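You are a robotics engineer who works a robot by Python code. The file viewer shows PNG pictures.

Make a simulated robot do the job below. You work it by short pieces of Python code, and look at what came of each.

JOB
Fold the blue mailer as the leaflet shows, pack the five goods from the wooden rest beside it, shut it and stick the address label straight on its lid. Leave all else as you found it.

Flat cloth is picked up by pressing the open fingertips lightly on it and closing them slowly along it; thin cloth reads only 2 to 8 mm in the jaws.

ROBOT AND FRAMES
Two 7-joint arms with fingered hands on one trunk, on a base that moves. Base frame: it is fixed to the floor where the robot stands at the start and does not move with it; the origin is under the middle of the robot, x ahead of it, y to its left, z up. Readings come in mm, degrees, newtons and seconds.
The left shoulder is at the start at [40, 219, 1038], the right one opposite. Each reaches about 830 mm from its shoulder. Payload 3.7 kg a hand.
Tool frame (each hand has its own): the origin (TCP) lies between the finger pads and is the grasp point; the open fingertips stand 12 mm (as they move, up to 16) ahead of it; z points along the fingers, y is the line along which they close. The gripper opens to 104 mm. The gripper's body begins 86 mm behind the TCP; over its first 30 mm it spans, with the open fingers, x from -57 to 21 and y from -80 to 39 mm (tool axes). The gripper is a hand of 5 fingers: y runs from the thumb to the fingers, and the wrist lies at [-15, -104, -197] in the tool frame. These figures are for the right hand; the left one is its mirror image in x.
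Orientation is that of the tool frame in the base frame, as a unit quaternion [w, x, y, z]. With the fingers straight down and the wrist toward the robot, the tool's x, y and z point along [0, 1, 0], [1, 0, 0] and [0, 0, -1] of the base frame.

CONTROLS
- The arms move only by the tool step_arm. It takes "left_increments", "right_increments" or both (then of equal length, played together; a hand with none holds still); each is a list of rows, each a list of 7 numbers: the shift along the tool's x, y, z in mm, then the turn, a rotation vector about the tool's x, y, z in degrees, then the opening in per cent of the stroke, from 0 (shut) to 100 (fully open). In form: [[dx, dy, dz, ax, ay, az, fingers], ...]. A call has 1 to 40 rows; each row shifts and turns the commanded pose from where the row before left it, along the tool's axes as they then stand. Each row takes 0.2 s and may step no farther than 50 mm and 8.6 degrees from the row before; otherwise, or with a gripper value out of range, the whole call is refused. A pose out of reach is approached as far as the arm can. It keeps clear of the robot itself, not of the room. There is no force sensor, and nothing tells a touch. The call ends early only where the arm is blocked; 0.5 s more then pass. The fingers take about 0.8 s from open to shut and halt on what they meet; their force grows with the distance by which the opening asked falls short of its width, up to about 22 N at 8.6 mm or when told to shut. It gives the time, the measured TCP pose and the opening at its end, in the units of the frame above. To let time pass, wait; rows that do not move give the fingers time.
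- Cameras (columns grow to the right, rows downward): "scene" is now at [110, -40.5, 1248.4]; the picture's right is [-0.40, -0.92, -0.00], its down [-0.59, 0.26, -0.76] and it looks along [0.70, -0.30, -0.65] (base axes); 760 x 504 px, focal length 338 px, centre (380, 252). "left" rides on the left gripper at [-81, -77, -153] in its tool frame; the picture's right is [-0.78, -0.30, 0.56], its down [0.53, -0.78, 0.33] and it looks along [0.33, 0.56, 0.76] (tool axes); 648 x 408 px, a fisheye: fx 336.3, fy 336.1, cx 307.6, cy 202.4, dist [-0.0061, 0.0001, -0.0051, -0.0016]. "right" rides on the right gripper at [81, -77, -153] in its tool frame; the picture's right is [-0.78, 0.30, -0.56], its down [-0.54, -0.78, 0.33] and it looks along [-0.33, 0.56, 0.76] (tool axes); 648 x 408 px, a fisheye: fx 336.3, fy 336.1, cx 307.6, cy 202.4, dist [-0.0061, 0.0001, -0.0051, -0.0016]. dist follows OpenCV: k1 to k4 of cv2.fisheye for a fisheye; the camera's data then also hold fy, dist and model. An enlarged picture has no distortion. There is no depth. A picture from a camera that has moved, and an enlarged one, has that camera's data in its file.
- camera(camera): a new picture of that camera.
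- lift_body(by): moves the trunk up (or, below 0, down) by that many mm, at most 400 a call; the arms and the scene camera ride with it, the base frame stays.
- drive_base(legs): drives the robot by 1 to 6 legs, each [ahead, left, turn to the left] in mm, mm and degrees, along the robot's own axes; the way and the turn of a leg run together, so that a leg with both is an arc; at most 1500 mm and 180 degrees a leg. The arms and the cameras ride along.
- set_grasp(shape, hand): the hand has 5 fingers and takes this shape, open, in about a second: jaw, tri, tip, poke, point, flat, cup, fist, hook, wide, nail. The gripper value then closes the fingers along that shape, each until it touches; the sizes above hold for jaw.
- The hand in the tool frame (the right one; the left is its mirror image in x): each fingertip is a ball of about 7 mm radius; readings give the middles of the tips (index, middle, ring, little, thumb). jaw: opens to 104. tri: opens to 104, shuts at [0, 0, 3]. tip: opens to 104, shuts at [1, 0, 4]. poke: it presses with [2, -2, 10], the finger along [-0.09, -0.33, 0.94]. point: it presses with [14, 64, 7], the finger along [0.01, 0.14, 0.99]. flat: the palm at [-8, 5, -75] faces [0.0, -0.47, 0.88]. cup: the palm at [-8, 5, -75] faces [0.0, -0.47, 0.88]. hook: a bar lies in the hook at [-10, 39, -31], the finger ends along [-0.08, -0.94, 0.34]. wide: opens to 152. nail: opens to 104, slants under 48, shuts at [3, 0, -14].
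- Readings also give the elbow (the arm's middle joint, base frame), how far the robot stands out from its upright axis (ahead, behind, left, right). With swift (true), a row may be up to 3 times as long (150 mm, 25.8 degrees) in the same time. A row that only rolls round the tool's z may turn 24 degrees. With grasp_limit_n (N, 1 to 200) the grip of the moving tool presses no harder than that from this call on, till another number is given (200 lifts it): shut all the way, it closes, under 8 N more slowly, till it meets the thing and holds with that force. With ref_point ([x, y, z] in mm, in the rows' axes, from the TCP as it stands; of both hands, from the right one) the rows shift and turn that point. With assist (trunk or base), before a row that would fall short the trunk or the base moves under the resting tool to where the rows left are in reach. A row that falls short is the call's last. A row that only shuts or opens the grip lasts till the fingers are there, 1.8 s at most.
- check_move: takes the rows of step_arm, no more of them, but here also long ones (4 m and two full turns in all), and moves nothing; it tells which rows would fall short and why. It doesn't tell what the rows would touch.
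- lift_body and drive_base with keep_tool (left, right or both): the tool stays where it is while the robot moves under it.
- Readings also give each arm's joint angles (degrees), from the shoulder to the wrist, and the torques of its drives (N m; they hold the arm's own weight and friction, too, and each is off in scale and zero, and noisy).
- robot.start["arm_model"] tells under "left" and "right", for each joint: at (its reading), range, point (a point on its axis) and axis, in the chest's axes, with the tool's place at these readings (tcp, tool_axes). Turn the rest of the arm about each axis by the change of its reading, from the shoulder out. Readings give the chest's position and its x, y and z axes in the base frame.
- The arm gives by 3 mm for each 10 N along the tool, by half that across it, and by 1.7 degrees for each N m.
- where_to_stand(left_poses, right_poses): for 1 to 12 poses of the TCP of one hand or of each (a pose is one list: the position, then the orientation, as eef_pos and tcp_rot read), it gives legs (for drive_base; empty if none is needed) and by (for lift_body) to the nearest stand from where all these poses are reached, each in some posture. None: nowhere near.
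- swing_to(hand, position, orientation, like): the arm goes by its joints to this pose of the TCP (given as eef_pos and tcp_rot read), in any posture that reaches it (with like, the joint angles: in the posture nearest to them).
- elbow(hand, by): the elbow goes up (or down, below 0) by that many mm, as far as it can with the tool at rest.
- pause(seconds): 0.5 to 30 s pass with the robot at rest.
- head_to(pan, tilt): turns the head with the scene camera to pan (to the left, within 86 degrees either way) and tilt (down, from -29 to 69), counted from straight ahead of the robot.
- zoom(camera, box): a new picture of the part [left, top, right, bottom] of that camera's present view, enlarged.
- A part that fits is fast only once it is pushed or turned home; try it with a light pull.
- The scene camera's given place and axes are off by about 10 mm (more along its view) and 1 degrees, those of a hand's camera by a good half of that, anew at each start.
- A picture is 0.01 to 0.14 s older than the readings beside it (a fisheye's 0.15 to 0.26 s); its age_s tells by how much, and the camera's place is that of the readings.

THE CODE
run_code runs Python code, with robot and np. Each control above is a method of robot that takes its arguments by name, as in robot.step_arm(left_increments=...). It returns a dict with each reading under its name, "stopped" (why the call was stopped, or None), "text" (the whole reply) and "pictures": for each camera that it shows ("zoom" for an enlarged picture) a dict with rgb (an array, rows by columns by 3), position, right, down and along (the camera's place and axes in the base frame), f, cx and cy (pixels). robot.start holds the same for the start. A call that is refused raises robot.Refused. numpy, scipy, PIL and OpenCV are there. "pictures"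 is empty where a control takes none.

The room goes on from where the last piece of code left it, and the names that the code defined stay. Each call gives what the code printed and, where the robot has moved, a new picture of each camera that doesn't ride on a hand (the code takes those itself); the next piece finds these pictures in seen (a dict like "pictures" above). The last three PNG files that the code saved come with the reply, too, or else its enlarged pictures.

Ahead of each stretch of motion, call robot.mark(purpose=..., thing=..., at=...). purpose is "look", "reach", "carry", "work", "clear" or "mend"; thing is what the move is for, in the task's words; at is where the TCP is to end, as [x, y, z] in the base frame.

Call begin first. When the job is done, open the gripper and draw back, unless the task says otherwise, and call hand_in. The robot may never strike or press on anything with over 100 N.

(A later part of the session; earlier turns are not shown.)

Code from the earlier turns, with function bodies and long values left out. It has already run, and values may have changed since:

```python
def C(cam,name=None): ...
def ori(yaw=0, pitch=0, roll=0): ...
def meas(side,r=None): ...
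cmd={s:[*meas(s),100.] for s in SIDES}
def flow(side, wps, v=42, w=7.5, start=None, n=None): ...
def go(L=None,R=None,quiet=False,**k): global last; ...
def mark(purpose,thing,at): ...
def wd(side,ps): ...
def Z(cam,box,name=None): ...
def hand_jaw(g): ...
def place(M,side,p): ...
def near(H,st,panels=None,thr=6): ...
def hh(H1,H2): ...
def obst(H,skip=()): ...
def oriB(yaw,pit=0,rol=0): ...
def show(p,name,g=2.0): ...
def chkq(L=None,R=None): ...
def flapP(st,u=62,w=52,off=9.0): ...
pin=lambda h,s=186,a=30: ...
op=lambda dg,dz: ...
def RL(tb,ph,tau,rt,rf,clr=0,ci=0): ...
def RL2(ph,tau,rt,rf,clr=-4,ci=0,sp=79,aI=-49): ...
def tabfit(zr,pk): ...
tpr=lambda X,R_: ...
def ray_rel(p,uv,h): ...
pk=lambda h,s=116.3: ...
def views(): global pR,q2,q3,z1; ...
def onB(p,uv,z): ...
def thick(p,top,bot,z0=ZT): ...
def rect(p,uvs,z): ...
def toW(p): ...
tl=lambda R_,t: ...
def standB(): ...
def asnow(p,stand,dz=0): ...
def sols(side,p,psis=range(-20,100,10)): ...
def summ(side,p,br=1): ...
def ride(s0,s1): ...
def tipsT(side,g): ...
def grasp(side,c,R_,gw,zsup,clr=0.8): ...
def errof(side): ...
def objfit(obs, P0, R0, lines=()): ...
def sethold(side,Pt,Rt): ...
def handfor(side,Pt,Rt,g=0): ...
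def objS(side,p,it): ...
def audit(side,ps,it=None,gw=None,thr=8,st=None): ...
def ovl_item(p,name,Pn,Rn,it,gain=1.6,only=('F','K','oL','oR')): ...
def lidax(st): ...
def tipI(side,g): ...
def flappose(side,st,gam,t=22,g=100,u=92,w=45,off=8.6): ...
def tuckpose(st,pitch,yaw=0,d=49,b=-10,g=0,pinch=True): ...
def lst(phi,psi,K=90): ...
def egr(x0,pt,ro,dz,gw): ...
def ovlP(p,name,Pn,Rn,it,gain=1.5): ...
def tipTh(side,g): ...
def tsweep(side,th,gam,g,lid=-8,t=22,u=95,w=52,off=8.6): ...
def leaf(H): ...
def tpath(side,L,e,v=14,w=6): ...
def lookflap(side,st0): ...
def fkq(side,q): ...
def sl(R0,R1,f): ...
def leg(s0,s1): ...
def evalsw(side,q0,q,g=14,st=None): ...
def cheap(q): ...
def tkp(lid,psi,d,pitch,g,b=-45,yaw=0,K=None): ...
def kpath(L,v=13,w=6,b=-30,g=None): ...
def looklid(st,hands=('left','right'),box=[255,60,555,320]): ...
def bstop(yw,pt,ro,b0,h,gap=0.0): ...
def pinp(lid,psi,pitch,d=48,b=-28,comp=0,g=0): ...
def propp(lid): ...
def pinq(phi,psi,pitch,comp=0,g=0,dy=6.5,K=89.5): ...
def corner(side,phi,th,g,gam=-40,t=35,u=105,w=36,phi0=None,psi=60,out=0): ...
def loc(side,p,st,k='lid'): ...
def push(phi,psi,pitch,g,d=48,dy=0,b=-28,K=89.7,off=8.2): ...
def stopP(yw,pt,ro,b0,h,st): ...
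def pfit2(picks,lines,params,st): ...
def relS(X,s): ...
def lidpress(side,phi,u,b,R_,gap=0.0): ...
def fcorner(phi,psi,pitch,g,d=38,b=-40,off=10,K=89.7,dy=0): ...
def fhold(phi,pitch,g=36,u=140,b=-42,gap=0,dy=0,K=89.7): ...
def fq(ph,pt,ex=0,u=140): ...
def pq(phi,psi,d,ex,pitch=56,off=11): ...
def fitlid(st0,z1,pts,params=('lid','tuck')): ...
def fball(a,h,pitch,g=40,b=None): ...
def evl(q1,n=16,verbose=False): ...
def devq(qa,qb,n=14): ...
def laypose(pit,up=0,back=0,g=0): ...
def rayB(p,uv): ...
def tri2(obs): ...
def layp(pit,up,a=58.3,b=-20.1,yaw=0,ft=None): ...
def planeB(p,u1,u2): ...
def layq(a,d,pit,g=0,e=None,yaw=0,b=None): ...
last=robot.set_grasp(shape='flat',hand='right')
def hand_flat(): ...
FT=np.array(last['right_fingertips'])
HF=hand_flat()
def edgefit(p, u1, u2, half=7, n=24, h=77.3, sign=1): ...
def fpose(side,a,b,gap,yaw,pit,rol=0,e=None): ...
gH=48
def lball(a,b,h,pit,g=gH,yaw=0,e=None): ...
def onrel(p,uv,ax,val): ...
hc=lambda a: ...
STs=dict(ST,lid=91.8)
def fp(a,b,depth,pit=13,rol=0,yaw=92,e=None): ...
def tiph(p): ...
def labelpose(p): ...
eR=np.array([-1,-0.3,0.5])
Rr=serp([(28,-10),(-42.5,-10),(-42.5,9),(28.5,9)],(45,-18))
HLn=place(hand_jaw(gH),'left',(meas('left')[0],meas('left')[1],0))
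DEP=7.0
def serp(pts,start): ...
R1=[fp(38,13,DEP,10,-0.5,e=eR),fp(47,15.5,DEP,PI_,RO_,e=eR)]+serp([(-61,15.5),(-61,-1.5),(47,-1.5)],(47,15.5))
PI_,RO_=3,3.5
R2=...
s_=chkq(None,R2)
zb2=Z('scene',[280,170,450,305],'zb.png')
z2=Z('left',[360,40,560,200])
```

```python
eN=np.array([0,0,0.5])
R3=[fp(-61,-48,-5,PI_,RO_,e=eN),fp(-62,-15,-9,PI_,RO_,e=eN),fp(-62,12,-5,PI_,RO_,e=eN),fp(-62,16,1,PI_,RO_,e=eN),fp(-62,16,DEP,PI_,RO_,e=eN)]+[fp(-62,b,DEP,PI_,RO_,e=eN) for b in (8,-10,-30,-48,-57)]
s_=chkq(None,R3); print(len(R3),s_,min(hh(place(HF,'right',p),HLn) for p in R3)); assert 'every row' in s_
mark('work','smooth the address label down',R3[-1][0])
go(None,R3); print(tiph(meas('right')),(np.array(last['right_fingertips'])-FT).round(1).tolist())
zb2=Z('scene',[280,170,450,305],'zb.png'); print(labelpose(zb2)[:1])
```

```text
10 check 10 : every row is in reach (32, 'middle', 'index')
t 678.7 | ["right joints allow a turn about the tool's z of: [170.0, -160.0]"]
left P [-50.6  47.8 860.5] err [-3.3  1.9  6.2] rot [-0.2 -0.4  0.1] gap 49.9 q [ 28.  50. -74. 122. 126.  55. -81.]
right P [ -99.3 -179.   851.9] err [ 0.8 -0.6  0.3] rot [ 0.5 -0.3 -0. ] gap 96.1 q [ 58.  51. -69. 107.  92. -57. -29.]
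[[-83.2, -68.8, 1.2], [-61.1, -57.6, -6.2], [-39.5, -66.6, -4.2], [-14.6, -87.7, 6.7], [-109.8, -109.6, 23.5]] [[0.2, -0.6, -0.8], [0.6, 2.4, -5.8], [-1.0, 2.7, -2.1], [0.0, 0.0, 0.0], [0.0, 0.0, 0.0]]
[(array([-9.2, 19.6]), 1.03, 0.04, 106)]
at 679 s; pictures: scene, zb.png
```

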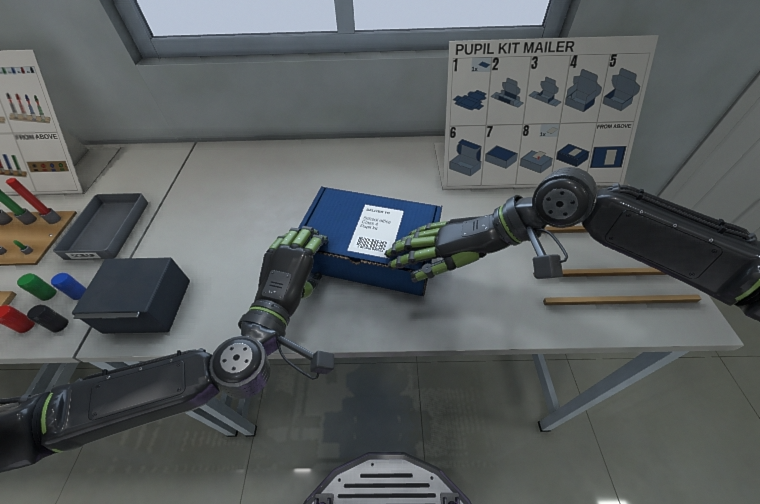

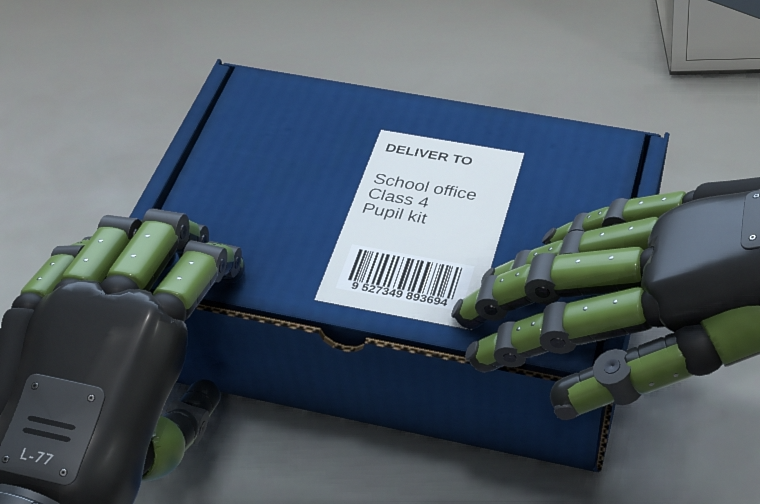

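```python
c=cmd['left']; cr=cmd['right']
Ll=flow('left',[(c[0]+[-1,0,14],c[1],52),(c[0]+[-22,30,55],c[1],75),(np.array([-108,170,942.]),ori(-16,54),100)],v=30,n=7)
Rr=flow('right',[(cr[0]+[0,-1,16],cr[1],100),(cr[0]+[-3,-35,55],cr[1],100),(cr[0]+[-12,-130,90],oriB(84,10),100)],v=30,n=7)
s_=chkq(Ll,Rr); print(len(Ll),len(Rr),s_,wd('left',Ll),wd('right',Rr))
e=np.array([-3,2,3.])
print([(near(place(hand_jaw(p[2]),'left',(p[0]+e,p[1],0)),STs,thr=150)[0][0],obst(place(hand_jaw(p[2]),'left',p))[0]) for p in Ll])
print([(near(place(HF,'right',p),STs,thr=200)[0][0],obst(place(HF,'right',p))[0]) for p in Rr])
assert 'every row' in s_
mark('clear','blue mailer',Ll[-1][0])
go(Ll,Rr)
zb2=Z('scene',[280,170,450,305],'zb.png'); pl=C('left'); show(pl,'l.png',1.3); pr=C('right'); show(pr,'r.png',1.3)
```

```text
7 7 check 7 : every row is in reach [319. 296. 278. 266. 257. 252. 254.] [390. 386. 383. 376. 372. 370. 371.]
[(17.9, 39), (34.6, 55), (52.1, 65), (67.4, 73), (84.2, 80), (104.3, 84), (121.5, 84)]
[(12.4, 89), (32.1, 109), (45.4, 124), (55.8, 138), (70.9, 151), (88.6, 162), (108.3, 169)]
t 680.7 | ["left joints allow a turn about the tool's z of: [50.0, -20.0]", "right joints allow a turn about the tool's z of: [170.0, -160.0]"]
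left P [-111.8  173.6  941.9] err [-3.8  3.6 -0.1] rot [-0.2  0.2  0. ] gap 100.7 q [ 21.  86. -68. 139. 116.  52. -56.]
right P [-113.9 -310.1  942.1] err [-1.8 -1.7  0.5] rot [-0.2 -0.3 -0.2] gap 96.1 q [ 56.  77. -57. 113. 114. -55. -44.]
at 681 s; pictures: scene, zb.png, l.png, r.png
```

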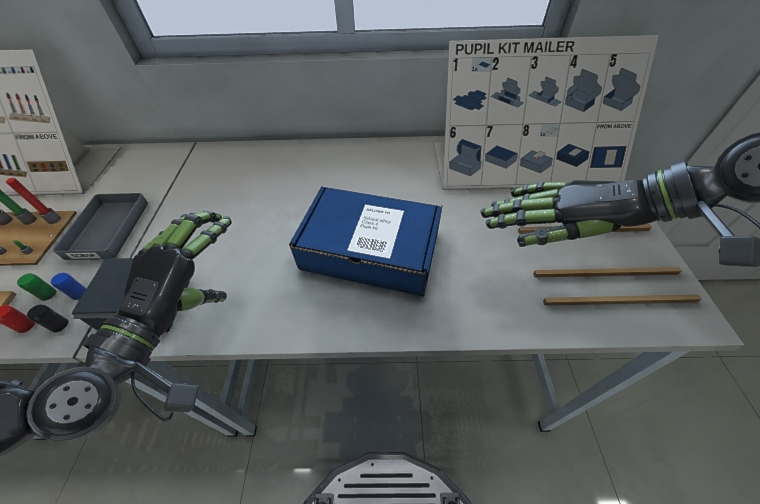

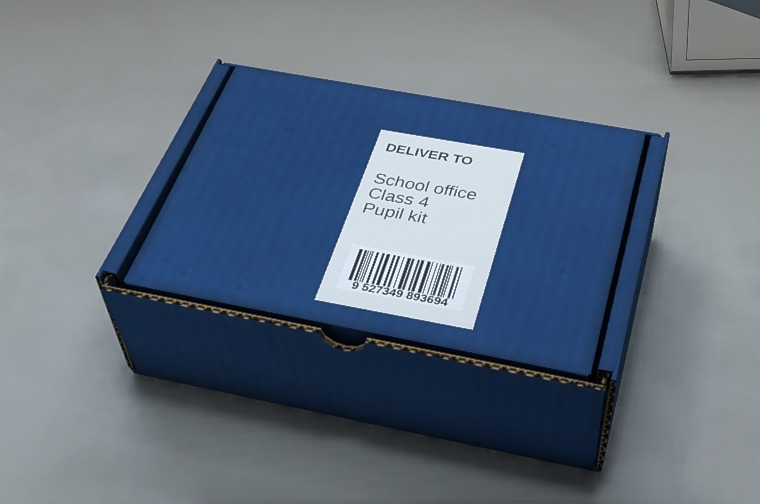

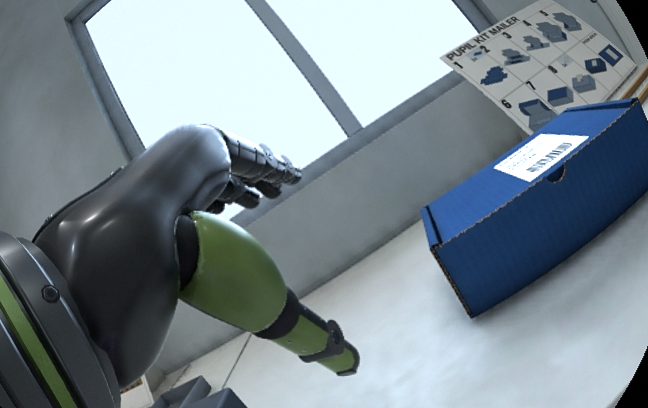

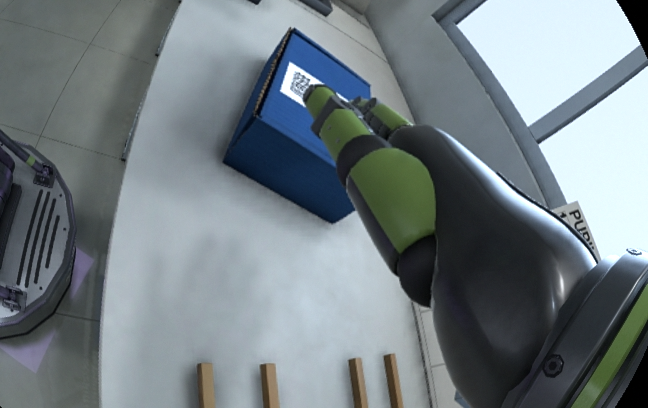

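```python
last=robot.pause(seconds=2)
zb=Z('scene',[280,170,450,305],'zb.png')
E={'left':edgefit(zb,(378,137),(320,290),half=4,h=77),'right':edgefit(zb,(521,162),(475,320),half=4,h=77),'far':edgefit(zb,(388,131),(517,152),half=4,h=78.5),'near':edgefit(zb,(322,301),(466,327.5),half=4,h=75.3),
 'lid back':edgefit(zb,(245,66),(635,129),half=4,h=78.6),'lid L':edgefit(zb,(229,76),(131,275),half=2.5,h=76.5),'lid R':edgefit(zb,(644,145),(593,365),half=2.5,h=76.5)}
for k,v in E.items(): print(k,v)
zl=Z('left',[415,85,648,325]); show(zl,'zl.png',1.2); zr=Z('right',[210,15,380,235]); show(zr,'zr.png',1.5)
```

```text
left (array([-9.8, 19.5]), 1.04, 0.04, 106)
right (array([-10.1, -57.2]), 0.78, 0.03, 105)
far (array([ 49.5, -18.7]), 0.57, 0.06, 69)
near (array([-65.6, -20. ]), 0.49, 0.05, 70)
lid back (array([79.7, -3. ]), 0.04, 0.06, 216)
lid L (array([ -3.9, 111.7]), 1.38, 0.33, 145)
lid R (array([  -3.7, -114.5]), 0.08, 0.06, 145)
at 683 s; pictures: scene, zb.png, zl.png, zr.png
```

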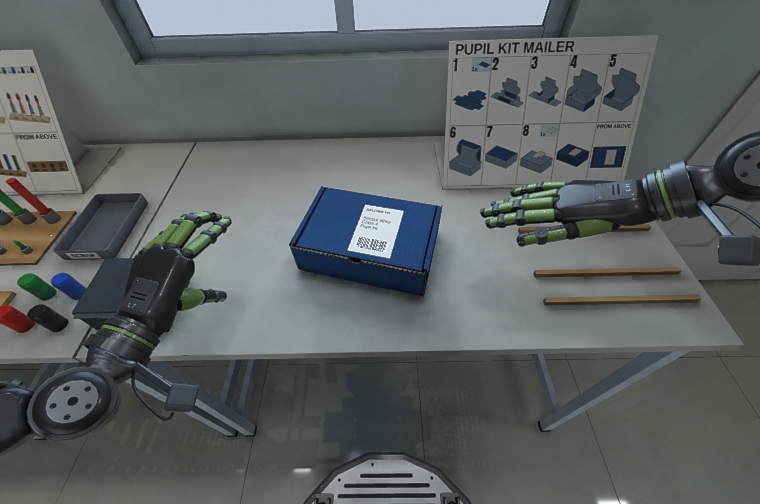

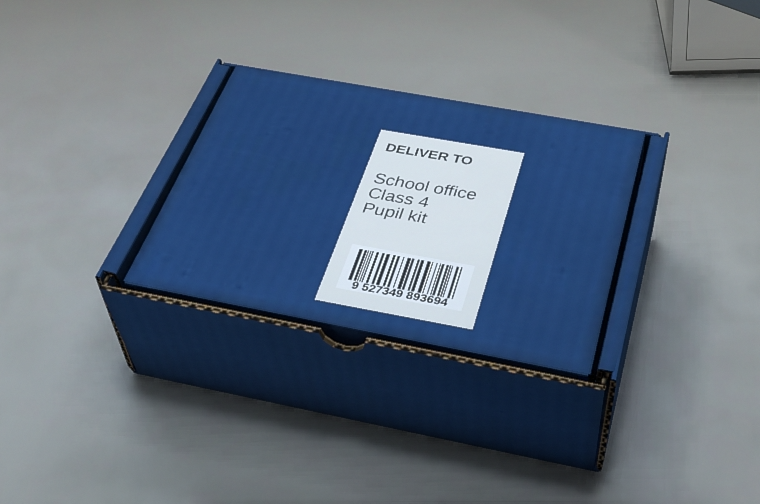

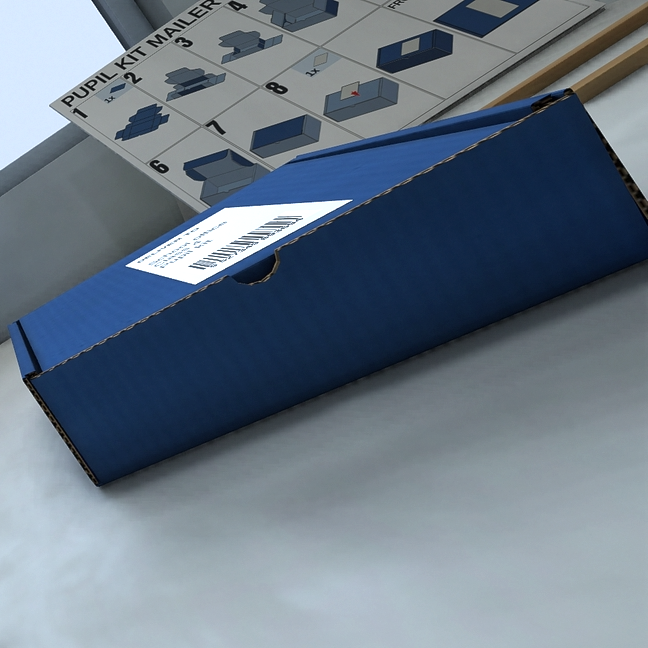

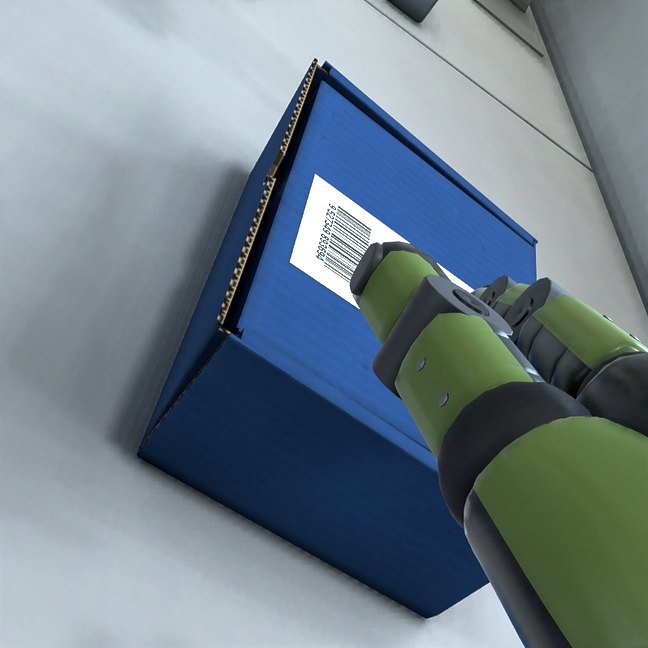

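Request:
hand_in()

```text
Handed in.
```

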